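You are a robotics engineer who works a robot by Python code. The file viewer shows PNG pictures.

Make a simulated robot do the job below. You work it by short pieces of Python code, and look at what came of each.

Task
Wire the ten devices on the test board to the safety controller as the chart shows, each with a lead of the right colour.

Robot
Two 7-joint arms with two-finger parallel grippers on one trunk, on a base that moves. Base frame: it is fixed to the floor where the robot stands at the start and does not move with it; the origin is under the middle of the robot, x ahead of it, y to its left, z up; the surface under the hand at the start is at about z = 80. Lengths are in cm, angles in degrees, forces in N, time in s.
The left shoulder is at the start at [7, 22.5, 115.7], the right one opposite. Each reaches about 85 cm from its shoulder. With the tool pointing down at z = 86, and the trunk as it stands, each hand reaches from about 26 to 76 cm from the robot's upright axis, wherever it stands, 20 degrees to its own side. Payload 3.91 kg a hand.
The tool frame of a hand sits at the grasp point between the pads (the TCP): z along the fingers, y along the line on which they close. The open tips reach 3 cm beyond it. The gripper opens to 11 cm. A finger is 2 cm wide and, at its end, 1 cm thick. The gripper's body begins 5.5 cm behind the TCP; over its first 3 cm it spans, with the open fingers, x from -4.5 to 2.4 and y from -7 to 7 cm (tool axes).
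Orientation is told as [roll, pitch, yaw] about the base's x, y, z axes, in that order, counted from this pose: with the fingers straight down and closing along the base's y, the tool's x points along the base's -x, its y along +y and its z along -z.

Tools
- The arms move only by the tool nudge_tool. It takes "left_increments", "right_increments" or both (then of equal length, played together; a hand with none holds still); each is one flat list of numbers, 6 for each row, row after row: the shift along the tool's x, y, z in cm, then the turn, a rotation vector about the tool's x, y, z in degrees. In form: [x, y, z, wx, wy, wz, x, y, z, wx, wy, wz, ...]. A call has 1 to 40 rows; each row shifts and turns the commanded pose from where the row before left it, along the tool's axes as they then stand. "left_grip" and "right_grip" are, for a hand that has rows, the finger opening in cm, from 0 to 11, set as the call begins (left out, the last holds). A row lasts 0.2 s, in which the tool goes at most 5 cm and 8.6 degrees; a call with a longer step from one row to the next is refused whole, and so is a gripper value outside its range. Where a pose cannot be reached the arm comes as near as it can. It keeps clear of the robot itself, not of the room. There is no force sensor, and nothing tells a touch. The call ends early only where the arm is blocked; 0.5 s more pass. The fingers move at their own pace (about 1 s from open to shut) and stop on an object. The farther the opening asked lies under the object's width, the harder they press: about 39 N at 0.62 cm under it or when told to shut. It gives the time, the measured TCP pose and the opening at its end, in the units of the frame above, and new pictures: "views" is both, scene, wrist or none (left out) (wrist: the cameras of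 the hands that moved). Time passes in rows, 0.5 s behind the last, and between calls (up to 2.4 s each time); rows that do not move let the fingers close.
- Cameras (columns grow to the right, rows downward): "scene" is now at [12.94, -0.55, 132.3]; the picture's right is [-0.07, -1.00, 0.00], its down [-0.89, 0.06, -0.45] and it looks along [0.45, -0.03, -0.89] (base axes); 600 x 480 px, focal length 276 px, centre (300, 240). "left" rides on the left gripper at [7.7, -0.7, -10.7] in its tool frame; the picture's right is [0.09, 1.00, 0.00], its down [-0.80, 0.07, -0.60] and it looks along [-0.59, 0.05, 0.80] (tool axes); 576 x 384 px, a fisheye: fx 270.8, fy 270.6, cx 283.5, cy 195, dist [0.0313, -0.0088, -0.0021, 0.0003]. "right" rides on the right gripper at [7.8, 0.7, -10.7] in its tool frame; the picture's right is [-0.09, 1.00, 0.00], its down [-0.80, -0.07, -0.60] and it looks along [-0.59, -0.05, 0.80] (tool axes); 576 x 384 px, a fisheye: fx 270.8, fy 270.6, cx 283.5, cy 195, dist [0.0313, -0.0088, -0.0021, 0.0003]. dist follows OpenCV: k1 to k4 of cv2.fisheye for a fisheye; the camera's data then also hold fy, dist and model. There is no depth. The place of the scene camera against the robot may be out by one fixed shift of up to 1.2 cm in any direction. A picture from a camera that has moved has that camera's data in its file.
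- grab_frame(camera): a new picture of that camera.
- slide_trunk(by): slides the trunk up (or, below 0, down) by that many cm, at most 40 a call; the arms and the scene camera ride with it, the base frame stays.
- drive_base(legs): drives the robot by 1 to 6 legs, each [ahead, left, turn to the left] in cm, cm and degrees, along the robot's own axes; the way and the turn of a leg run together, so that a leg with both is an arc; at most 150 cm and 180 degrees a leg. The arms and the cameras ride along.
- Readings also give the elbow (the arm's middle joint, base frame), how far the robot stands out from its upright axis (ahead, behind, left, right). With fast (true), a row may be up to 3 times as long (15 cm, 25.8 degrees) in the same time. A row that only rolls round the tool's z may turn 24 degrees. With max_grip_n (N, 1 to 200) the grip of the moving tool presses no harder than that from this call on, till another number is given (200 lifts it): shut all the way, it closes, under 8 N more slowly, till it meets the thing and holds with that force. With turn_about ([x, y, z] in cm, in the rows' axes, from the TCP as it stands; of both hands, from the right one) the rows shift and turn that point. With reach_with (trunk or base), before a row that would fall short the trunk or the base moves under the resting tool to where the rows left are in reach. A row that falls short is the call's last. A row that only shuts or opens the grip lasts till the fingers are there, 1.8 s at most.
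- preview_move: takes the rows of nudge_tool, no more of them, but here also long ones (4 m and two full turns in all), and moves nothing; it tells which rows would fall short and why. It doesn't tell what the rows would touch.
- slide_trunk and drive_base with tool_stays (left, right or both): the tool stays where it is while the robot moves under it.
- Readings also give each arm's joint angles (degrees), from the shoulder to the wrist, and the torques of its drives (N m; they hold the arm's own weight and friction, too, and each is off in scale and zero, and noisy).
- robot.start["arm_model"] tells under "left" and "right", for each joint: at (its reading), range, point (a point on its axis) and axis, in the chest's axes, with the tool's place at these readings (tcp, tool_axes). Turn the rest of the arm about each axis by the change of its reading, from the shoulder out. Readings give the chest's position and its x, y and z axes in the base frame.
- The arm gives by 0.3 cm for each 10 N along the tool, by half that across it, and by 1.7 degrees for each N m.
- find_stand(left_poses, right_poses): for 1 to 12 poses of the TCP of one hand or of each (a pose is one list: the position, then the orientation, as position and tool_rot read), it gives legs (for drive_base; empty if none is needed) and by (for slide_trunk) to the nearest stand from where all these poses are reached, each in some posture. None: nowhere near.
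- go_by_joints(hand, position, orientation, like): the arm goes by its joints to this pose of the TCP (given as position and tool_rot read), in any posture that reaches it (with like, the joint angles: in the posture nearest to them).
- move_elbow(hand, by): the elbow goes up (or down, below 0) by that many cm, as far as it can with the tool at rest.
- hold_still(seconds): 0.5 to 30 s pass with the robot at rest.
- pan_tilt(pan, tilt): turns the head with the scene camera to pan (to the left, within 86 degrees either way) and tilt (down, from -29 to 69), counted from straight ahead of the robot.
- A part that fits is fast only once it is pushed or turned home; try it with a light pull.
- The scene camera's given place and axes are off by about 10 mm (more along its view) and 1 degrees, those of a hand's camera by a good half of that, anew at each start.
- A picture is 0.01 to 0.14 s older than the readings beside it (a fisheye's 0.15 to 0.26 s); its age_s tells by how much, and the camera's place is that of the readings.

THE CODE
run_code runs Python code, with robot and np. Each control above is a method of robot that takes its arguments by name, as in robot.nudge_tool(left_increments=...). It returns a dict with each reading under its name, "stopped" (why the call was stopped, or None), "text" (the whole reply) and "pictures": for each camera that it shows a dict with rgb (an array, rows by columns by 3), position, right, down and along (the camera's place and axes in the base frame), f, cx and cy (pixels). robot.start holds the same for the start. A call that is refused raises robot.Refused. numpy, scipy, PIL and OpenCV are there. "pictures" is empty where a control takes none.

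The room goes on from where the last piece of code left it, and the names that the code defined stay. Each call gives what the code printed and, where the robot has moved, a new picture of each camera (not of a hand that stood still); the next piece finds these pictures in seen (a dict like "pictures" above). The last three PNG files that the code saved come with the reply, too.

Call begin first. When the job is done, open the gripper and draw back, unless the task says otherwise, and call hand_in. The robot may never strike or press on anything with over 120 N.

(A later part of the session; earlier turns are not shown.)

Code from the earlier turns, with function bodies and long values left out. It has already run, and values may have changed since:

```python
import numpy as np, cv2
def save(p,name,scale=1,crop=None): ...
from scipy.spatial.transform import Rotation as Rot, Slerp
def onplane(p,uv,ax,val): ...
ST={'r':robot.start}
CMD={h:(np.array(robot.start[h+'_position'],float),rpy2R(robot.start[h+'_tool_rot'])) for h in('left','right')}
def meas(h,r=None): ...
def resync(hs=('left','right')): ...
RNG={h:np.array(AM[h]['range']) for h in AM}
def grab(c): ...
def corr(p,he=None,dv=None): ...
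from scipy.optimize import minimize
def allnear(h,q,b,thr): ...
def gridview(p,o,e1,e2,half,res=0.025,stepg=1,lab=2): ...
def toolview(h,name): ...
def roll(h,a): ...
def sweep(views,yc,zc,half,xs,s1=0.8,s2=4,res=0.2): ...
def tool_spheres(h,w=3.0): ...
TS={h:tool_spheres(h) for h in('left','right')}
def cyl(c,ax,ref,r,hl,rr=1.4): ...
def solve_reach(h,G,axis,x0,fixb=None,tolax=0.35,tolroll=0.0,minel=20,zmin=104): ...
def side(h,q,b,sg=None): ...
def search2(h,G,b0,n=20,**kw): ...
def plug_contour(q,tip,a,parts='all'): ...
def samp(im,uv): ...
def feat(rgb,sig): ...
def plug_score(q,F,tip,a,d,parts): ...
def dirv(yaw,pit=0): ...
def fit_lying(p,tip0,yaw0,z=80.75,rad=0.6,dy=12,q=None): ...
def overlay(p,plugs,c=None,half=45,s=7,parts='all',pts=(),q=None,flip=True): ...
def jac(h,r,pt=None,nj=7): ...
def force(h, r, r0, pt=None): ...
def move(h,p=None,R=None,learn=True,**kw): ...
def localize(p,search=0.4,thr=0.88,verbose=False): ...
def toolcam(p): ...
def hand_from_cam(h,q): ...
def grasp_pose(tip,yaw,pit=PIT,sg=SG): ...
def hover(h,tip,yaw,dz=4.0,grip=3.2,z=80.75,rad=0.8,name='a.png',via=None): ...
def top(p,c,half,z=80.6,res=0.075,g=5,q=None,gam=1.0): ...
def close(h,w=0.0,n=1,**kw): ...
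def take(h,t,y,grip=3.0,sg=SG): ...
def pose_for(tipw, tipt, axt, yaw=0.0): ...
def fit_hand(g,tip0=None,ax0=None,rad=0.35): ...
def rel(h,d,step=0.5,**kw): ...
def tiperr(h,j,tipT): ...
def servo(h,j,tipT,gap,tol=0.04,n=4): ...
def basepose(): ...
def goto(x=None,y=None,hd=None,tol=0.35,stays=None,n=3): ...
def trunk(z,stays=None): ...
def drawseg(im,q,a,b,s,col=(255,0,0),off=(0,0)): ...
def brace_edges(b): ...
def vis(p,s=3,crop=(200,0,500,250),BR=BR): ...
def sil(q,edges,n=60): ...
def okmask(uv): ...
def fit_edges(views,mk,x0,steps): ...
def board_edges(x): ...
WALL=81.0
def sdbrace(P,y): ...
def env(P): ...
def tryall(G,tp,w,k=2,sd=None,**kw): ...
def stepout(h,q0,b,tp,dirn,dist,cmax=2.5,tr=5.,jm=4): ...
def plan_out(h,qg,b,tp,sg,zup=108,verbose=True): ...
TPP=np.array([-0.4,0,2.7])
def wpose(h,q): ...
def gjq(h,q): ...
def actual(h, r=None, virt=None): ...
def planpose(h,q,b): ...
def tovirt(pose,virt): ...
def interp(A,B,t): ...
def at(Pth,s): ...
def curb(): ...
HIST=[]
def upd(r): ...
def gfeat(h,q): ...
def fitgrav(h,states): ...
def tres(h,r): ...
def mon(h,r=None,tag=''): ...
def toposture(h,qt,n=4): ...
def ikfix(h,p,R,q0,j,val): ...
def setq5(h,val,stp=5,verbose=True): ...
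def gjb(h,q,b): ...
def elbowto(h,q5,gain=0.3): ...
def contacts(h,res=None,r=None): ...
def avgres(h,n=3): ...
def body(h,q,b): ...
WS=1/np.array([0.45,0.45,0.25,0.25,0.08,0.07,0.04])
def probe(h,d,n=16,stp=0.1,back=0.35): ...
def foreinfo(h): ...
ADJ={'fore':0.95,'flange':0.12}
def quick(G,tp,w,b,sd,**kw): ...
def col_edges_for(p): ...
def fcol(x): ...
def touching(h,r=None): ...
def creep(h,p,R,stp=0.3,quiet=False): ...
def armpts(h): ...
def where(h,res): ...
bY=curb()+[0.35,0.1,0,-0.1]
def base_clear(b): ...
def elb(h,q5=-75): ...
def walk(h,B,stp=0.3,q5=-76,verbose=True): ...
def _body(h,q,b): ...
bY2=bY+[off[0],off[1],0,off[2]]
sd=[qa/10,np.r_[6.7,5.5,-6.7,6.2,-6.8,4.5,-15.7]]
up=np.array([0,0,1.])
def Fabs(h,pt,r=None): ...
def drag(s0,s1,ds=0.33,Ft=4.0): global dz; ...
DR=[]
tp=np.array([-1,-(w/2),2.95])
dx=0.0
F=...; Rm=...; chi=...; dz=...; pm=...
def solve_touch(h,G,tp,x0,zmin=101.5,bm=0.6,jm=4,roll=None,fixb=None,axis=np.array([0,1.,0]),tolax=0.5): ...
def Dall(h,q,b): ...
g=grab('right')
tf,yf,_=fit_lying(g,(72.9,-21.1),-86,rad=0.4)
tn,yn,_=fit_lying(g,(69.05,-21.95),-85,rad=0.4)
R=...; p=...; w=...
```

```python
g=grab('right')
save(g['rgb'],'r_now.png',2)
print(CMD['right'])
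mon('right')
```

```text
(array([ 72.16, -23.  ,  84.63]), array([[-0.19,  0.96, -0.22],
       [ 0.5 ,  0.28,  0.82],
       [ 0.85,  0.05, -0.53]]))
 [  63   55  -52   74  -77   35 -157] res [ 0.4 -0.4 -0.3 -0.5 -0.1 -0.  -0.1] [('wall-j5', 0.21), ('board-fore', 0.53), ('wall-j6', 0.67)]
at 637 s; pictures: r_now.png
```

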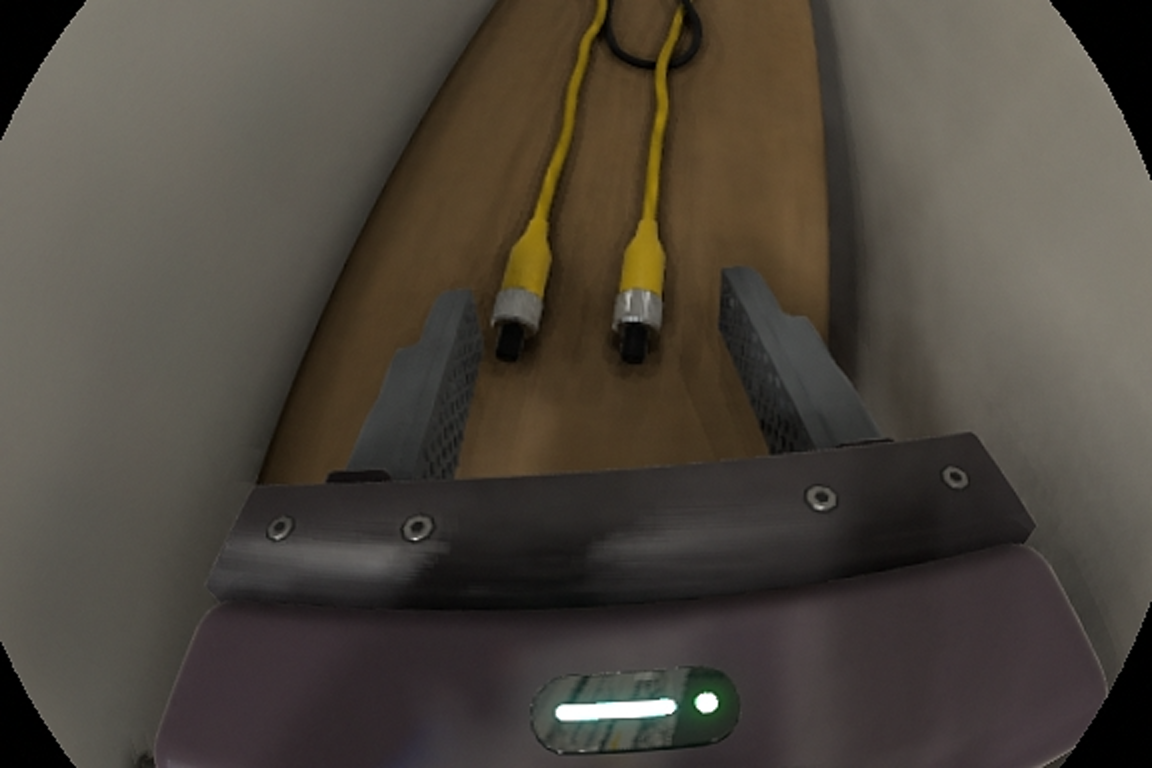

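```python
print(bY,bY2,ST['r']['robot x, y, heading'],ST['r']['chest position'])
print(meas('right'))
```

```text
[ 11.29 -22.85  21.85 103.79] [ 11.27 -22.37  21.85 103.57] [10.94, -22.95, 21.8] [11.36, -22.44, 103.98]
(array([ 72.22, -22.89,  84.52]), array([[-0.19,  0.96, -0.22],
       [ 0.5 ,  0.29,  0.82],
       [ 0.85,  0.05, -0.53]]))
at 637 s; pictures: none, as the robot has not moved
```

```python
print(len(sd), [np.round(s[:7]*10) for s in sd])
qn=np.array(ST['r']['right_joint angles'])
sd2=[np.r_[qn/10,0,0,0,0,0]]+list(sd)
for G,w,rl in [((71.1,-19.9,80.8),6.6,0.08),((71.2,-20.0,80.85),6.8,0.08),((71.2,-20.2,80.85),6.8,0.08)]:
    x=quick(G,TPP,w,bY2,sd2,roll=rl)
    p,R=planpose('right',x[:7]*10,bY2)
    print(G,w,x[11].round(2),np.round(x[:7]*10),p.round(2),R.round(2).tolist())
```

```text
2 [array([  56.,   53.,  -45.,   73.,  -75.,   35., -155.]), array([  67.,   55.,  -67.,   62.,  -68.,   45., -157.])]
(71.1, -19.9, 80.8) 6.6 0.09 [  61.   53.  -54.   71.  -75.   39. -154.] [ 71.76 -22.01  82.4 ] [[-0.08, 0.96, -0.26], [0.46, 0.26, 0.85], [0.89, -0.05, -0.46]]
(71.2, -20.0, 80.85) 6.8 0.13 [  61.   54.  -54.   71.  -75.   39. -153.] [ 71.85 -22.1   82.47] [[-0.06, 0.97, -0.25], [0.47, 0.25, 0.85], [0.88, -0.07, -0.47]]
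(71.2, -20.2, 80.85) 6.8 0.17 [  64.   55.  -60.   71.  -72.   43. -152.] [ 71.88 -22.31  82.44] [[-0.06, 0.96, -0.26], [0.46, 0.26, 0.85], [0.89, -0.06, -0.46]]
at 637 s; pictures: none, as the robot has not moved
```

```python
x=quick((71.2,-20.0,80.85),TPP,6.8,bY2,sd2,roll=0.08); pB,RB=planpose('right',x[:7]*10,bY2)
TS['right']=tool_spheres('right',6.85)
ok=walk('right',(pB+[0.1,-0.5,0.9],RB),0.3)
g=grab('right'); save(g['rgb'],'r_now.png',2)
pm,Rm=meas('right'); print(ok,pm,pm+Rm@TPP)
```

```text
CONTACT [ 71.28 -20.34  81.92] [-0.7 -0.5 -0.9 -2.1 -0.2  0.  -0. ] ['board-fore d0.34 F-4.4 chi81', 'wall-j5 d-0.28 F13.5 chi43', 'table-tip d1.12 F1.0 chi80'] [63.6, 54.2, -55.3, 71.3, -75.4, 40.2, -152.2]
False [ 71.93 -22.43  83.55] [ 71.26 -20.34  81.92]
at 645 s; pictures: scene, right, r_now.png
```

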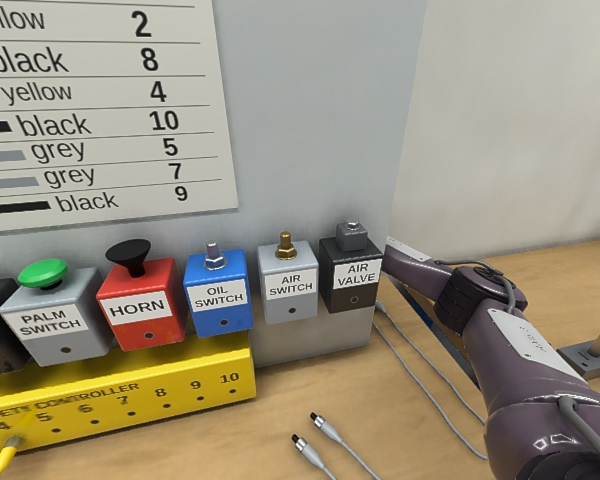

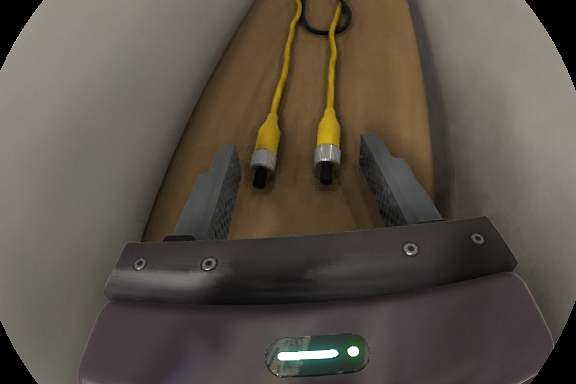

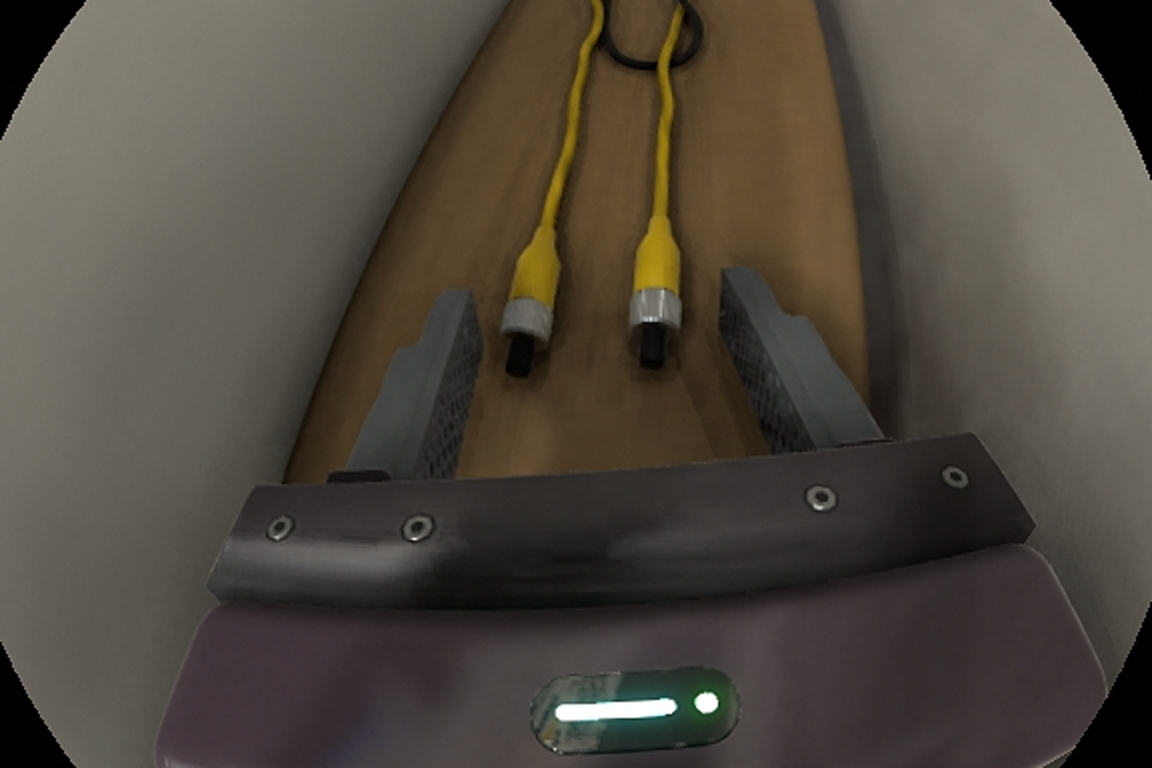

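```python
def swing(h,dxw,dzw=0,d=(0,0,0),tp=TPP,L=24):
    # keep the pad point (shifted by d), move the wrist by dxw along base x, dzw along base z
    p,R=CMD[h]; X=p+R@tp; z=R[:,2]; znew=z-np.array([dxw,0,dzw])/L; znew/=np.linalg.norm(znew)
    Rn=Rot.from_rotvec(np.cross(z,znew)).as_matrix()@R
    return X+np.array(d)-Rn@tp,Rn
move('right',*swing('right',-0.3),learn=False,quiet=True)
res=avgres('right',3); print(res.round(2),contacts('right',res)); mon('right')
pm,Rm=meas('right'); print(pm+Rm@TPP, CMD['right'][0]+CMD['right'][1]@TPP)
q=np.array(ST['r']['right_joint angles']); D,tz,p,R=Dall('right',q,bY2); print(D.min(),p+R@TPP)
```

```text
[ 0.02 -0.31  0.06 -0.15 -0.01  0.05 -0.  ] ['board-fore d0.61 F0.1 chi1', 'wall-j5 d0.01 F1.2 chi1', 'table-tip d1.02 F-0.1 chi1']
 [  62   55  -54   73  -74   40 -151] res [-0.4 -0.4  0.2  0.  -0.   0.  -0. ] [('wall-j5', 0.01), ('wall-j6', 0.39), ('board-fore', 0.61)]
[ 71.39 -20.46  81.79] [ 71.3  -20.5   81.75]
0.4331813339492215 [ 71.37 -20.38  81.92]
at 648 s; pictures: scene
```

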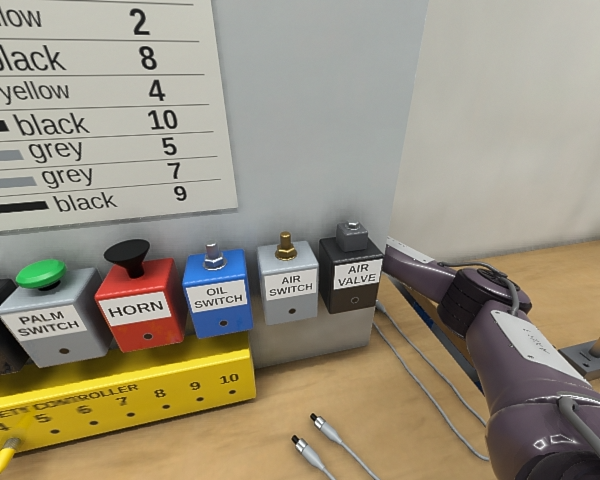

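```python
ok=walk('right',swing('right',-0.25,0,d=(0,0.2,-0.9)),0.3)
pm,Rm=meas('right'); print(ok,pm+Rm@TPP); res=avgres('right',2); print(res.round(2),contacts('right',res))
g=grab('right'); save(g['rgb'],'r_now.png',2)
```

```text
CONTACT [ 71.5  -20.17  80.87] [-2.1 -0.1 -1.   0.2 -0.2  0.  -0. ] ['board-fore d0.42 F2.1 chi45', 'wall-j5 d-0.25 F-5.0 chi41', 'table-tip d0.09 F1.2 chi28'] [58.9, 53.3, -49.3, 71.9, -76.2, 36.6, -152.9]
False [ 71.5  -20.16  80.87]
[-2.79 -0.15 -1.32 -0.09 -0.43 -0.03 -0.02] ['board-fore d0.38 F1.8 chi94', 'wall-j5 d-0.21 F-4.0 chi92', 'table-tip d0.10 F1.9 chi46']
at 652 s; pictures: scene, right, r_now.png
```

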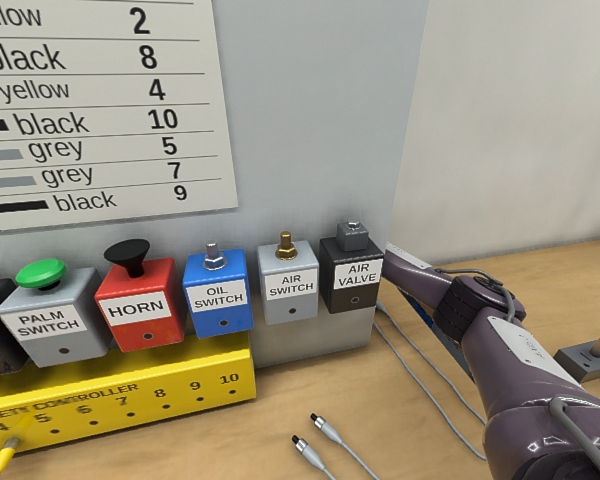

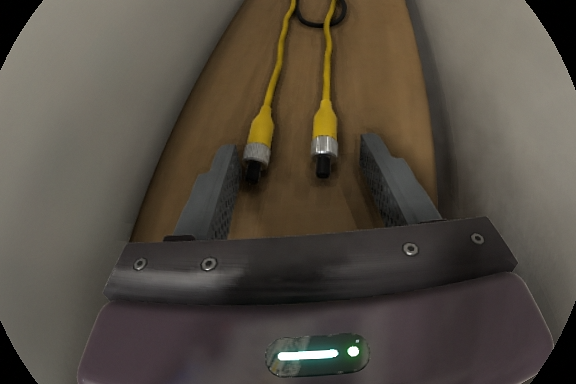

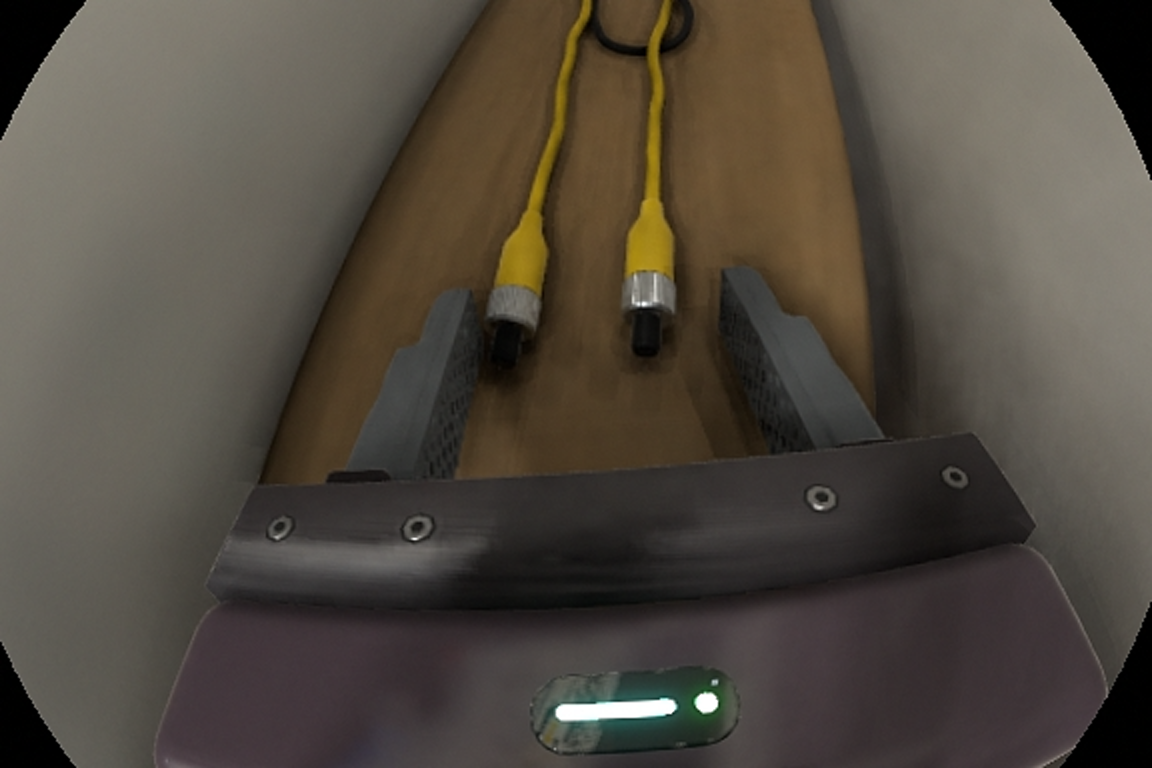

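```python
q=corr(g)
pm,Rm=meas('right')
for t0 in [(69.01,-21.82),(72.89,-21.03)]:
    t,y,s=fit_lying(g,t0,-85,rad=0.8)
    ax=dirv(y)
    print(t.round(2),round(y,1),round(s,2),'tool: tip',((t-pm)@Rm).round(2),'nut front',((t-1.1*ax-pm)@Rm).round(2),'nut back',((t-2.3*ax-pm)@Rm).round(2))
for pt in [pm+Rm@[0,0,3],pm-22*Rm[:,2],pm-7*Rm[:,2]]:
    print(pt.round(1),Fabs('right',pt))
mon('right')
```

```text
[ 69.11 -21.85  80.75] -85.1 0.37 tool: tip [-1.15 -2.71  1.88] nut front [-0.63 -2.54  2.84] nut back [-0.06 -2.36  3.88]
[ 72.99 -21.02  80.75] -84.9 0.44 tool: tip [-1.    1.25  1.68] nut front [-0.48  1.41  2.63] nut back [0.09 1.59 3.67]
[ 71.4 -19.7  81.1] (array([-0.09,  0.5 ,  0.25]), np.float64(81.55236580846878))
[ 77.3 -41.   92.8] (array([0.04, 0.09, 0.1 ]), np.float64(88.37051058378722))
[ 73.8 -28.2  85.8] (array([-0.05,  0.33,  0.18]), np.float64(84.96932973308444))
 [  59   53  -49   72  -76   37 -153] res [-2.7 -0.2 -1.3 -0.1 -0.4 -0.  -0. ] [('wall-j5', -0.21), ('board-fore', 0.38), ('wall-j6', 0.45)]
at 652 s; pictures: none, as the robot has not moved
```

```python
r=close('right',5.0,n=2); r=close('right',3.4,n=3); print(r['right_opening'] if 'right_opening' in r else [k for k in r])
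g=grab('right'); save(g['rgb'],'r_now.png',2); mon('right')
```

```text
['stopped', 'text', 'time_s', 'left_position', 'left_tool_rot', 'left_width', 'left_joint angles', 'left_joint torques', 'left_elbow', 'right_position', 'right_tool_rot', 'right_width', 'right_joint angles', 'right_joint torques', 'right_elbow', "right joints allow a turn about the tool's z of", 'trunk travel left (down, up)', 'robot x, y, heading', 'stands out', 'chest position', 'chest axes', 'head pan, tilt', 'pictures']
 [  59   53  -49   72  -76   36 -153] res [-0.9  0.3 -0.1  0.6 -0.3  0.1 -0. ] [('wall-j5', -0.25), ('board-fore', 0.42), ('wall-j6', 0.43)]
at 654 s; pictures: scene, right, r_now.png
```

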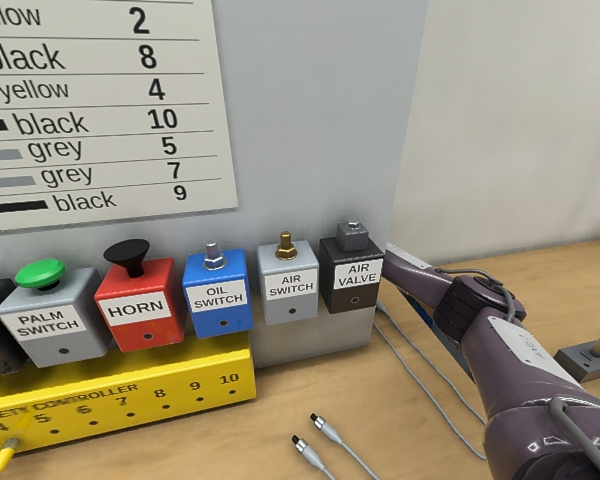

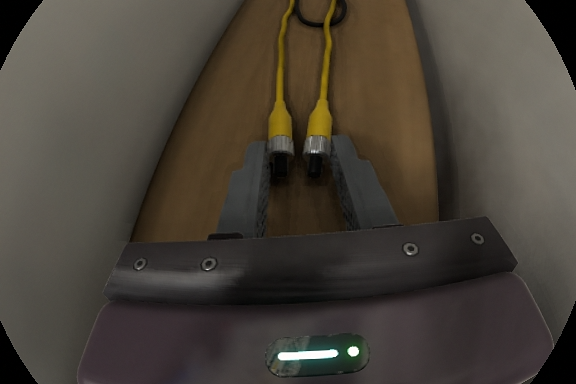

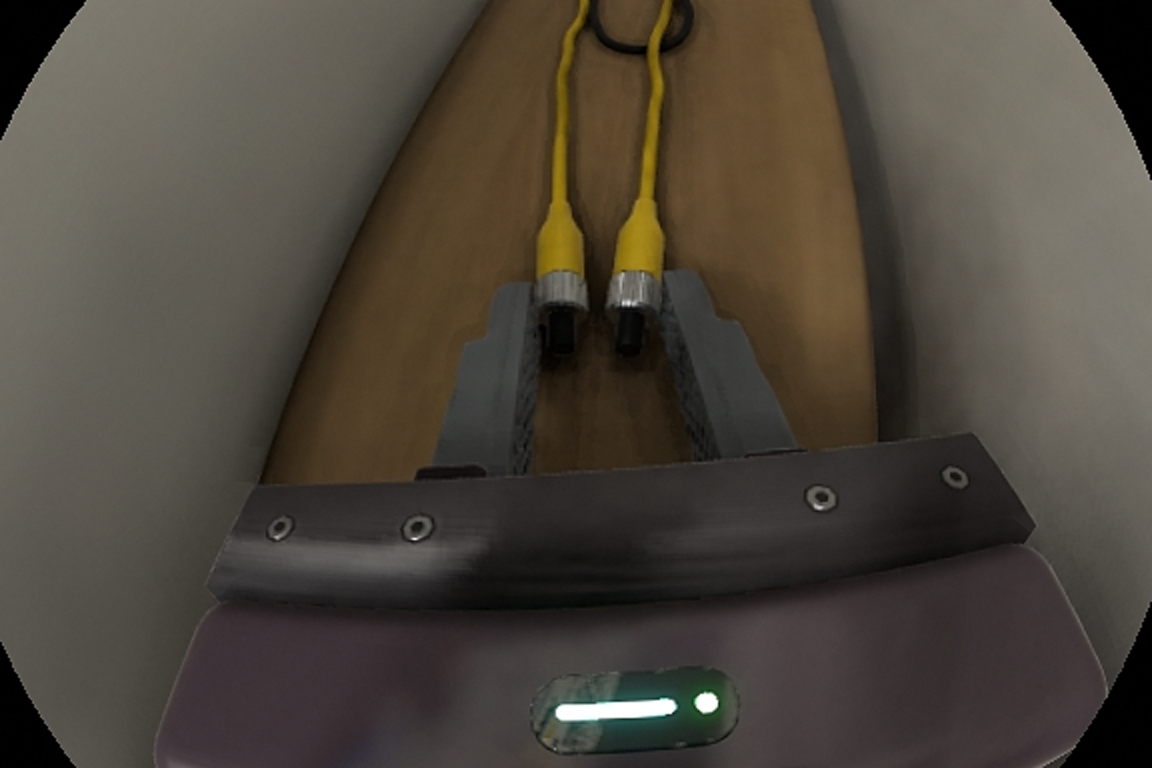

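```python
print(ST['r']['right_width'])
r=close('right',2.4,n=6,max_grip_n=6); print(r['right_width'])
g=grab('right'); save(g['rgb'][80:250,200:400],'r_now.png',5); mon('right')
```

```text
3.44
2.58
 [  59   53  -49   72  -76   36 -153] res [-2.7 -1.  -1.7 -0.1 -0.4 -0.1  0. ] [('wall-j5', -0.26), ('board-fore', 0.39), ('wall-j6', 0.42)]
at 657 s; pictures: scene, right, r_now.png
```

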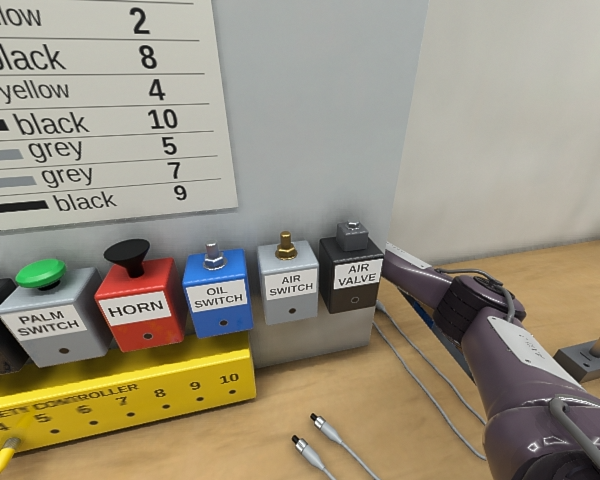

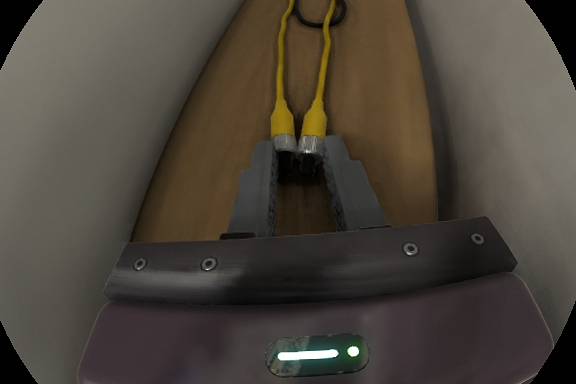

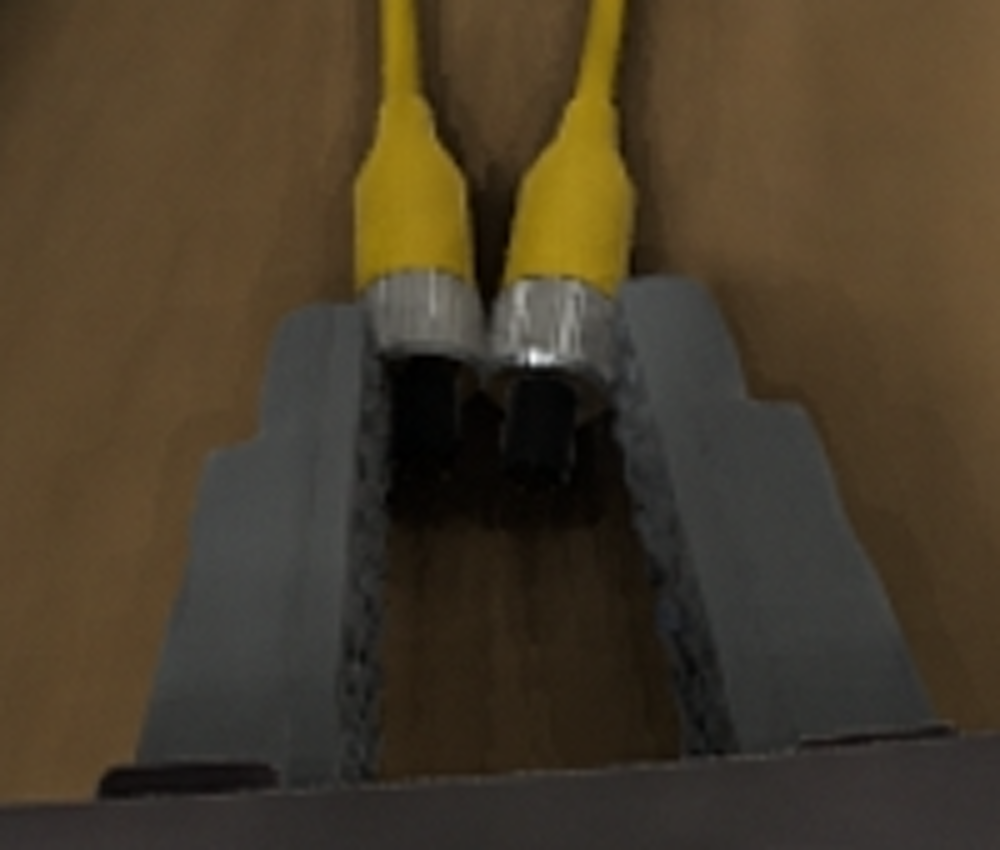

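```python
qn=np.array(ST['r']['right_joint angles']); prevx=np.r_[qn/10,0,0,0,0,0]; DR=[]
for G in [(71.8,-21.7,80.87),(72.1,-23.2,80.87),(72.3,-24.7,80.87),(72.3,-26,80.87),(72.3,-27,80.87),(72.3,-28,80.87)]:
    x=quick(G,TPP,2.6,bY2,[prevx],roll=0.08)
    if x is None: print(G,None); continue
    prevx=x; p,R=planpose('right',x[:7]*10,bY2); DR.append((p,R,x[:7]*10))
    print(G,x[11].round(2),np.round(x[:7]*10),p.round(2),R.T.round(2).tolist())
print(CMD['right'][1].T.round(2).tolist())
TS['right']=tool_spheres('right',2.6)
```

```text
(71.8, -21.7, 80.87) 1.44 [  51.   57.  -42.   77.  -72.   34. -151.] [ 72.18 -23.87  82.47] [[-0.08, 0.46, 0.89], [0.98, 0.17, 0.0], [-0.15, 0.87, -0.46]]
(72.1, -23.2, 80.87) 1.91 [  46.   58.  -33.   81.  -75.   27. -146.] [ 72.35 -25.29  82.61] [[0.0, 0.52, 0.85], [1.0, 0.08, -0.05], [-0.09, 0.85, -0.52]]
(72.3, -24.7, 80.87) 1.65 [  50.   61.  -37.   85.  -75.   22. -137.] [ 72.45 -26.55  82.87] [[0.07, 0.63, 0.78], [1.0, -0.01, -0.08], [-0.05, 0.78, -0.63]]
(72.3, -26, 80.87) 1.61 [  58.   64.  -47.   85.  -75.   23. -136.] [ 72.46 -27.68  83.01] [[0.06, 0.69, 0.72], [1.0, -0.01, -0.08], [-0.05, 0.73, -0.69]]
(72.3, -27, 80.87) 1.5 [  65.   65.  -56.   85.  -75.   24. -135.] [ 72.47 -28.55  83.11] [[0.06, 0.73, 0.68], [1.0, -0.01, -0.08], [-0.05, 0.68, -0.73]]
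(72.3, -28, 80.87) 1.44 [  72.   66.  -64.   85.  -75.   25. -134.] [ 72.47 -29.44  83.18] [[0.06, 0.76, 0.64], [1.0, -0.01, -0.08], [-0.06, 0.65, -0.76]]
[[-0.06, 0.47, 0.88], [0.97, 0.23, -0.06], [-0.23, 0.85, -0.47]]
at 657 s; pictures: none, as the robot has not moved
```

```python
def brk(q,b=None,n=5):
    b=bY2 if b is None else b
    P_,rad,names,p,R=body('right',q,b); E=env(P_); out={}
    for k in E:
        D=E[k]-rad
        for j in np.where(D<4)[0]:
            if k=='table' and names[j] in('tip','finger'): continue
            key=k+'-'+names[j]; out[key]=round(min(out.get(key,9),float(D[j])),2)
    return sorted(out.items(),key=lambda kv:kv[1])[:n]
print(brk(np.array(ST['r']['right_joint angles'])))
for p_,R_,q_ in DR: print(q_.round(),brk(q_),(p_+R_@TPP).round(2))
print(WALL,ADJ)
```

```text
[('wall-j5', 0.03), ('board-fore', 0.26), ('wall-j6', 0.67), ('wall-body', 1.04), ('table-box', 1.75)]
[  51.   57.  -42.   77.  -72.   34. -151.] [('board-fore', 1.44), ('wall-body', 1.44), ('table-box', 1.44), ('wall-j5', 1.79), ('wall-j6', 1.91)] [ 71.8  -21.7   80.87]
[  46.   58.  -33.   81.  -75.   27. -146.] [('board-fore', 1.91), ('wall-body', 1.91), ('braceR-flange', 1.91), ('table-box', 2.05), ('braceR-box', 2.11)] [ 72.1  -23.2   80.87]
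[  50.   61.  -37.   85.  -75.   22. -137.] [('board-fore', 1.65), ('braceR-box', 1.65), ('wall-body', 2.16), ('footR-box', 2.33), ('braceR-flange', 3.02)] [ 72.3  -24.7   80.87]
[  58.   64.  -47.   85.  -75.   23. -136.] [('board-fore', 1.61), ('braceR-box', 1.61), ('wall-body', 2.11), ('footR-box', 2.3), ('braceR-body', 3.53)] [ 72.3  -26.    80.87]
[  65.   65.  -56.   85.  -75.   24. -135.] [('board-fore', 1.5), ('braceR-box', 1.5), ('wall-body', 2.08), ('footR-box', 2.34), ('braceR-body', 3.45)] [ 72.3  -27.    80.87]
[  72.   66.  -64.   85.  -75.   25. -134.] [('board-fore', 1.44), ('braceR-box', 1.44), ('wall-body', 2.05), ('footR-box', 2.52), ('braceR-body', 3.15)] [ 72.3  -28.    80.87]
81.0 {'fore': 0.95, 'flange': 0.1, 'body': 0.28}
at 657 s; pictures: none, as the robot has not moved
```

```python
A=CMD['right']; B=DR[0][:2]
move('right',*interp(A,B,0.35),learn=False,quiet=True); mon('right')
ok=walk('right',B,0.5)
print(ST['r']['right_width'])
g=grab('right'); save(g['rgb'],'r_now.png',2)
```

```text
[  58   56  -49   76  -72   37 -150] res [-10.3   8.2  -4.3   1.4  -4.8   0.3   0.1] [('wall-j5', 0.33), ('wall-j6', 0.53), ('wall-body', 0.59)]
STOPPED stopped in row 1 (right hand): the arm was blocked; the commanded pose is now the measured one ['stopped in row 1 (right hand): the arm was blocked; the commanded pose is now the measured one']
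Traceback (most recent call last):
  File "code118", line 3, in <module>
    ok=walk('right',B,0.5)
  File "code97", line 6, in walk
    move(h,*interp(A,B,t),learn=False,quiet=True); t1=touching(h); a1=actual(h); elb(h,q5); pm,Rm=meas(h)
    ~~~~^^^^^^^^^^^^^^^^^^^^^^^^^^^^^^^^^^^^^^^^^
  File "code49", line 4, in move
    prev=ST['r'][h+'_position']; r=_move(h,p,R,**kw)
                                   ~~~~~^^^^^^^^^^^^
  File "code9", line 14, in move
    print('STOPPED',r['stopped'],odd); resync([h]); raise RuntimeError('move stopped')
                                                    ^^^^^^^^^^^^^^^^^^^^^^^^^^^^^^^^^^
RuntimeError: move stopped
at 660 s; pictures: scene, right
```

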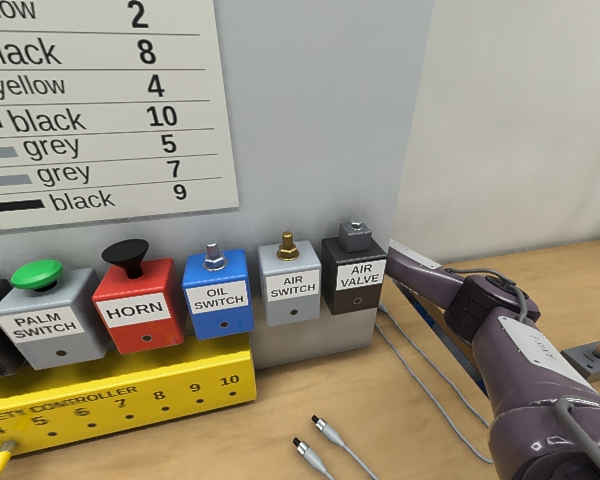

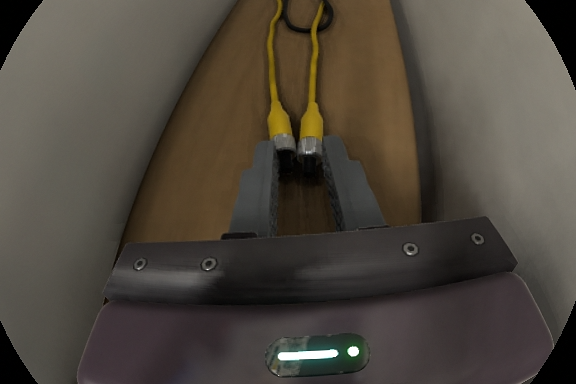

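```python
mon('right'); print(ST['r']['text'][:600]); pm,Rm=meas('right'); print(pm+Rm@TPP,Rm.T.round(2),ST['r']['right_width'])
```

```text
[  58   56  -49   76  -71   37 -150] res [-0.5  2.5 -0.6  2.2 -2.   0.3 -0. ] [('wall-j5', 0.49), ('wall-body', 0.58), ('wall-j6', 0.61)]
time_s: 659.5
left_position: [40.13, 51.0, 106.26]
left_tool_rot: [73.1, -55.1, -43.7]
left_width: 2.05
left_joint angles: [43.0, 117.9, -47.6, 107.2, -4.3, -5.4, 76.4]
left_joint torques: [6.99, 12.57, 8.27, -2.48, 1.39, -0.51, -0.07]
left_elbow: [-7.87, 23.44, 114.05]
right_position: [72.69, -22.42, 83.17]
right_tool_rot: [-2.3, 62.5, -79.9]
right_width: 2.48
right_joint angles: [58.2, 56.1, -49.4, 75.9, -71.2, 37.3, -150.2]
right_joint torques: [15.84, 7.94, 7.36, 4.69, -1.01, 1.07, -0.1]
right_elbow: [49.72, -57.49, 95.44]
right joints allow a turn about the tool's z of: [330.0, -70.0]
tru
[ 72.2  -20.26  81.57] [[-0.08  0.45  0.89]
 [ 0.98  0.21 -0.02]
 [-0.19  0.87 -0.46]] 2.48
at 660 s; pictures: none, as the robot has not moved
```

```python
import linecache
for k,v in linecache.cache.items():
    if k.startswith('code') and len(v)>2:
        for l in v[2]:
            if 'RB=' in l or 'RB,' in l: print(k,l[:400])
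# which globals do my helpers use?
import types,dis
used={}
def gl(co):
    s={i.argval for i in dis.get_instructions(co) if i.opname=='LOAD_GLOBAL'}
    for c in co.co_consts:
        if isinstance(c,types.CodeType): s|=gl(c)
    return s
for n,f in list(globals().items()):
    if isinstance(f,types.FunctionType) and f.__code__.co_filename.startswith('code'):
        for u in gl(f.__code__):
            if u in globals() and not isinstance(globals()[u],(types.FunctionType,types.ModuleType,type)): used.setdefault(u,[]).append(n)
print({k:v[:3] for k,v in used.items()})
```

```text
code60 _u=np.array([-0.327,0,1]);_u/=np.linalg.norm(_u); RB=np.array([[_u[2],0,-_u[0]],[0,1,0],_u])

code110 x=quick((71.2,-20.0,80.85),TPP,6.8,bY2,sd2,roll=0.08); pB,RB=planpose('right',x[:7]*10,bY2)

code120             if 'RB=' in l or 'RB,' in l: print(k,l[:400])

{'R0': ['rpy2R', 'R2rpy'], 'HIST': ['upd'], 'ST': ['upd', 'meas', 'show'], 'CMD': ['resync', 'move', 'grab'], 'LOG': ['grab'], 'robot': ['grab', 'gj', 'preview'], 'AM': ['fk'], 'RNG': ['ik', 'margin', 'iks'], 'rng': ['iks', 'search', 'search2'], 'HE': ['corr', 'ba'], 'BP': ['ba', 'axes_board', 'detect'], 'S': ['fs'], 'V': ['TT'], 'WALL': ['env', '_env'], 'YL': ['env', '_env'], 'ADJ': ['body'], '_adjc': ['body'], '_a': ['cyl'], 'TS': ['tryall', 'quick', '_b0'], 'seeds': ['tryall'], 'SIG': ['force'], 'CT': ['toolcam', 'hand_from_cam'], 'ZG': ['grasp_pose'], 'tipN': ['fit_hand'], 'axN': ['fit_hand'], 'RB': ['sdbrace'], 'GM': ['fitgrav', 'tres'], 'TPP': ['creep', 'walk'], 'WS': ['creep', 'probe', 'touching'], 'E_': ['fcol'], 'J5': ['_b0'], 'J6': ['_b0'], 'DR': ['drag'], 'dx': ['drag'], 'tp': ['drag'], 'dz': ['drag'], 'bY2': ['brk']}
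at 660 s; pictures: none, as the robot has not moved
```

```python
_u=np.array([-0.327,0,1]);_u/=np.linalg.norm(_u); RB=np.array([[_u[2],0,-_u[0]],[0,1,0],_u])
import copy
PROT={k:copy.deepcopy(globals()[k]) for k in ['R0','RNG','BP','S','WALL','YL','ADJ','SIG','ZG','tipN','axN','RB','TPP','WS','J5','J6','bY2']}
def chk():
    for k,v in PROT.items():
        try: same=np.allclose(np.array(globals()[k],float),np.array(v,float))
        except Exception: same=str(globals()[k])==str(v)
        if not same: print('!!! restored',k); globals()[k]=copy.deepcopy(v)
mon('right'); print(contacts('right'))
print(brk(np.array(ST['r']['right_joint angles'])))
resync(['right'])
r=upd(robot.move_elbow(hand='right',by=-1.6)); mon('right'); res=avgres('right',2); print(res.round(1),contacts('right',res))
pm,Rm=meas('right'); print(pm+Rm@TPP,ST['r']['right_width'])
```

```text
[  58   56  -49   76  -71   37 -150] res [-0.5  2.5 -0.6  2.2 -2.   0.3 -0. ] [('braceR-j6', -0.02), ('braceR-j5', 0.08), ('wall-j5', 0.49)]
['board-fore d0.84 F2.9 chi767', 'wall-j5 d0.49 F-16.9 chi686', 'table-tip d0.99 F2.4 chi704', 'braceR-j6 d-0.02 F15.6 chi343']
[('braceR-j6', -0.32), ('braceR-j5', -0.08), ('braceR-fore', 0.6), ('board-fore', 0.64), ('braceR-flange', 0.64)]
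 [  56   53  -44   73  -76   34 -153] res [-2.6 -1.4 -1.4  1.5 -0.8  0.   0. ] [('braceR-j6', 0.07), ('wall-j5', 0.08), ('wall-body', 0.55)]
[-1.7 -1.8 -1.5  0.9 -0.7  0.1 -0. ] ['board-fore d0.80 F8.6 chi104', 'wall-j5 d0.03 F-10.6 chi126', 'table-tip d1.15 F1.7 chi119', 'braceR-j6 d0.09 F9.0 chi11']
[ 72.23 -20.31  81.72] 2.48
at 662 s; pictures: scene
```

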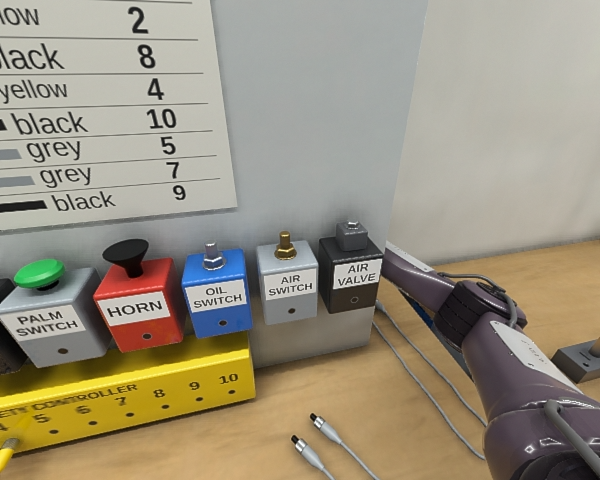

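```python
qn=np.array(ST['r']['right_joint angles']); prevx=np.r_[qn/10,0,0,0,0,0]; DRG=[]
for G in [(72.4,-20.6,81.4),(72.5,-21.7,81.1),(72.5,-23.2,80.95),(72.5,-24.7,80.9),(72.5,-26,80.9),(72.5,-27,80.9),(72.5,-28,80.9)]:
    x=quick(G,TPP,2.6,bY2,[prevx]+list(sd),roll=0.1)
    if x is None: print(G,None); continue
    prevx=x; p,R=planpose('right',x[:7]*10,bY2); DRG.append((p,R,x[:7]*10))
    print(G,x[11].round(2),np.round(x[:7]*10),R.T.round(2).tolist(),brk(x[:7]*10,n=4))
print(CMD['right'][1].T.round(2).tolist(), brk(qn))
g=grab('right'); save(g['rgb'],'r_now.png',2)
```

```text
(72.4, -20.6, 81.4) 0.46 [  62.   55.  -53.   73.  -74.   35. -146.] [[-0.0, 0.53, 0.85], [0.98, 0.16, -0.1], [-0.19, 0.83, -0.52]] [('wall-j5', 0.16), ('board-fore', 0.46), ('wall-j6', 0.46), ('braceR-j5', 0.46)]
(72.5, -21.7, 81.1) 0.55 [  65.   56.  -56.   74.  -75.   33. -145.] [[-0.01, 0.59, 0.81], [0.98, 0.15, -0.1], [-0.18, 0.8, -0.58]] [('wall-j5', 0.37), ('board-fore', 0.55), ('wall-body', 0.55), ('braceR-j5', 0.55)]
(72.5, -23.2, 80.95) 0.65 [  70.   58.  -62.   76.  -75.   33. -143.] [[-0.01, 0.64, 0.76], [0.99, 0.13, -0.1], [-0.17, 0.75, -0.64]] [('wall-body', 0.65), ('braceR-j5', 0.65), ('braceR-j6', 0.65), ('wall-j5', 0.7)]
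(72.5, -24.7, 80.9) 0.68 [  78.   60.  -72.   77.  -75.   33. -142.] [[-0.02, 0.71, 0.71], [0.99, 0.13, -0.1], [-0.16, 0.69, -0.7]] [('board-fore', 0.68), ('wall-body', 0.68), ('braceR-flange', 0.68), ('braceR-j5', 0.74)]
(72.5, -26, 80.9) 0.6 [  85.   60.  -81.   77.  -75.   34. -142.] [[-0.04, 0.75, 0.66], [0.98, 0.14, -0.1], [-0.17, 0.65, -0.74]] [('board-fore', 0.6), ('wall-body', 0.6), ('braceR-flange', 0.6), ('wall-j6', 0.82)]
(72.5, -27, 80.9) 0.52 [  90.   60.  -88.   77.  -75.   36. -143.] [[-0.06, 0.77, 0.63], [0.98, 0.15, -0.1], [-0.17, 0.61, -0.77]] [('board-fore', 0.52), ('wall-body', 0.52), ('braceR-flange', 0.52), ('wall-j6', 0.7)]
(72.5, -28, 80.9) 0.32 [  96.   59.  -95.   76.  -75.   37. -144.] [[-0.08, 0.8, 0.59], [0.98, 0.17, -0.1], [-0.18, 0.57, -0.8]] [('board-fore', 0.32), ('braceR-body', 0.32), ('braceR-box', 0.32), ('wall-body', 0.41)]
[[-0.08, 0.45, 0.89], [0.98, 0.21, -0.02], [-0.19, 0.87, -0.46]] [('braceR-j6', 0.02), ('wall-j5', 0.24), ('board-fore', 0.52), ('braceR-j5', 0.52), ('wall-body', 0.65)]
at 662 s; pictures: r_now.png
```

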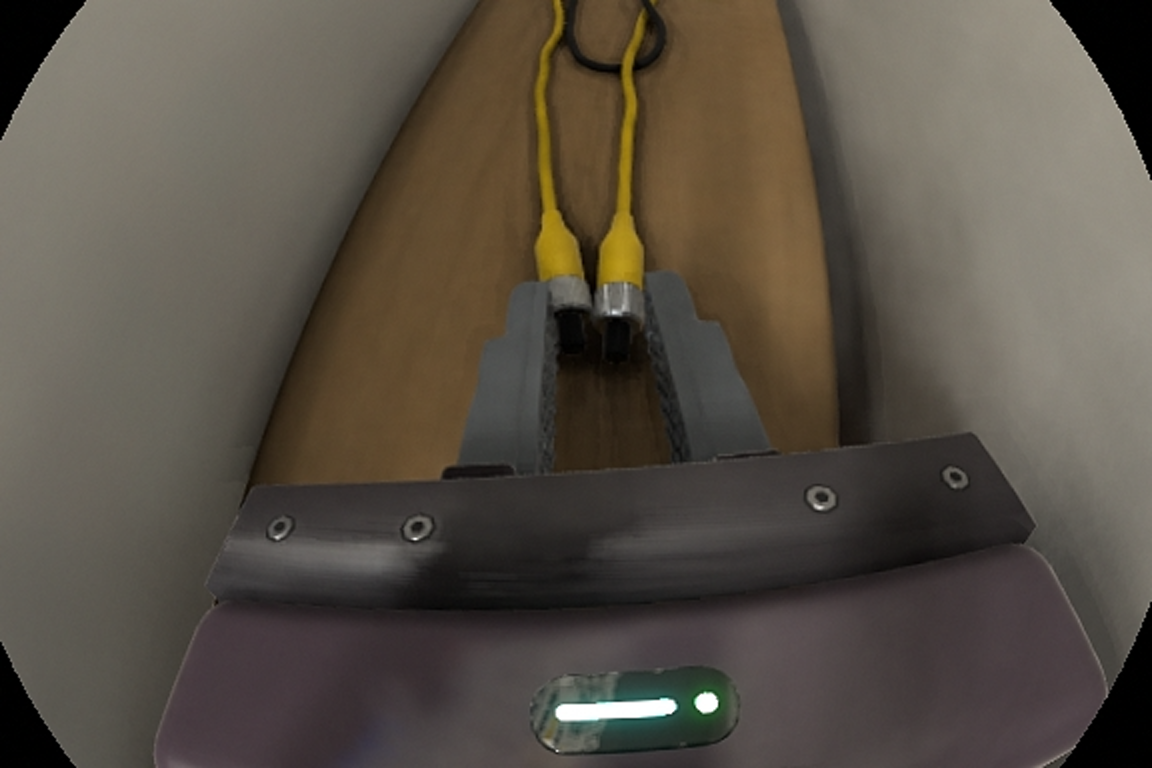

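```python
def rn(h,r=None): return float(np.sqrt(((tres(h,r or ST['r'])*WS)**2).sum()))
def walk2(h,B,stp=0.3,q5=-76,lim=8.5,verbose=True):
    A=CMD[h]; n=max(1,int(np.ceil(max(np.linalg.norm(A[0]-B[0]),np.linalg.norm(A[0]-22*A[1][:,2]-B[0]+22*B[1][:,2]))/stp)))
    last=rn(h)
    for t in np.linspace(0,1,n+1)[1:]:
        move(h,*interp(A,B,t),learn=False,quiet=True); r1=rn(h); elb(h,q5); r2=rn(h); pm,Rm=meas(h)
        if verbose and (t==1 or max(r1,r2)>5.5): mon(h,tag='%s %.1f %.1f w%.2f'%((pm+Rm@TPP).round(2),r1,r2,ST['r'][h+'_width']))
        if r2>max(lim,last+1.5) : print('CONTACT',contacts(h)); return False
        last=min(last,max(r2,lim))
    return True
print(rn('right'))
ok=walk2('right',DRG[0][:2])
if ok: ok=walk2('right',DRG[1][:2])
g=grab('right'); save(g['rgb'],'r_now.png',2)
```

```text
12.204801956368152
[ 72.06 -20.26  81.56] 9.8 9.8 w2.48 [  56   53  -44   73  -76   33 -152] res [-0.9  0.7  0.1  1.2 -0.6  0.   0. ] [('braceR-j6', -0.1), ('wall-j5', 0.26), ('braceR-j5', 0.48)]
[ 72.32 -20.61  81.47] 4.9 4.9 w2.48 [  60   54  -48   73  -76   33 -147] res [ 0.1 -0.8 -0.6 -0.6 -0.2  0.1 -0.1] [('wall-j5', 0.05), ('braceR-j6', 0.4), ('board-fore', 0.5)]
[ 72.33 -21.6   81.03] 2.4 2.4 w2.48 [  65   56  -55   75  -75   32 -144] res [-0.  -0.7 -0.1 -0.3 -0.1 -0.  -0. ] [('braceR-j6', 0.4), ('braceR-j5', 0.41), ('wall-j5', 0.47)]
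at 669 s; pictures: scene, right, r_now.png
```

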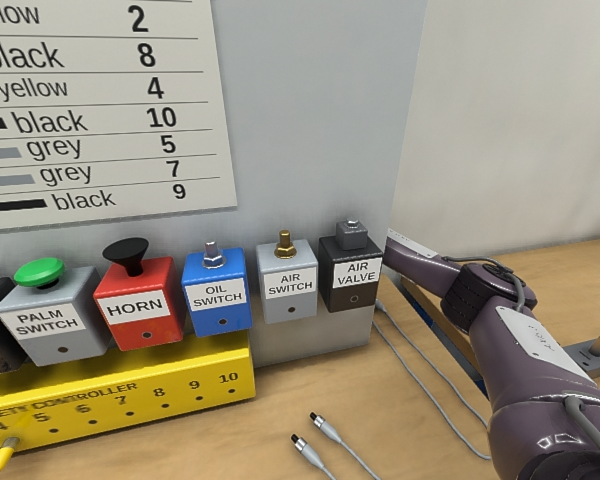

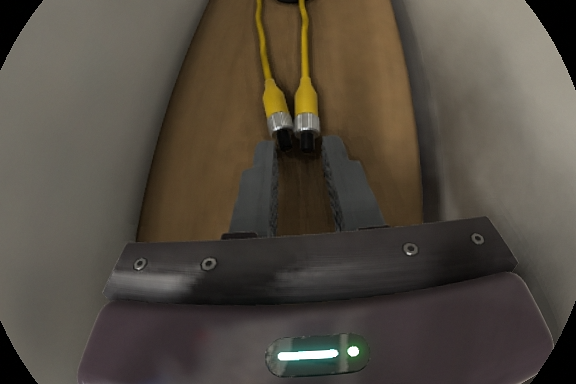

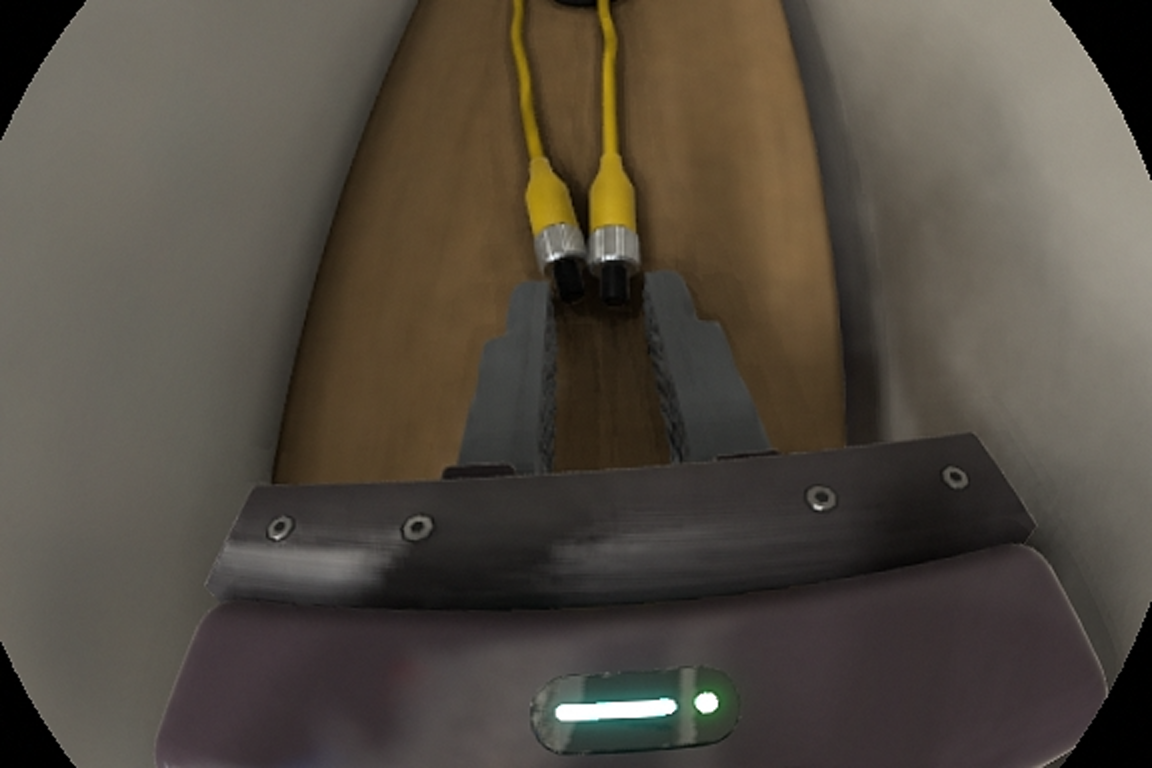

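```python
pm,Rm=meas('right'); qc=corr(g)
PLG=[]
for px in [(570/2,297/2),(614/2,300/2)]:
    t0=onplane(qc,px,80.75) if True else None
    t,y,s=fit_lying(g,t0[:2],-80,rad=0.6,dy=16); ax_=dirv(y); PLG.append((t,y))
    print(np.round(t0,2),t.round(2),round(y,1),round(s,2),'tool: tip',((t-pm)@Rm).round(2),'nut front',((t-1.1*ax_-pm)@Rm).round(2))
save(overlay(g,[(t,dirv(y)) for t,y in PLG]),'ov.png',1)
qn=np.array(ST['r']['right_joint angles']); prevx=np.r_[qn/10,0,0,0,0,0]
for G in [(72.0,-20.2,80.85),(72.0,-19.7,80.85),(72.0,-19.2,80.85),(72.0,-18.7,80.85),(72.5,-19.2,80.85),(73,-19.2,80.85),(73,-18.5,80.85),(71.3,-19.2,80.85)]:
    x=quick(G,TPP,3.6,bY2,[prevx]+list(sd),roll=0.12)
    p,R=planpose('right',x[:7]*10,bY2)
    print(G,x[11].round(2),np.round(x[:7]*10),R.T.round(2).tolist(),brk(x[:7]*10,n=4))
```

```text
Traceback (most recent call last):
  File "code124", line 4, in <module>
    t0=onplane(qc,px,80.75) if True else None
       ~~~~~~~^^^^^^^^^^^^^
TypeError: onplane() missing 1 required positional argument: 'val'
at 669 s; pictures: none, as the robot has not moved
```

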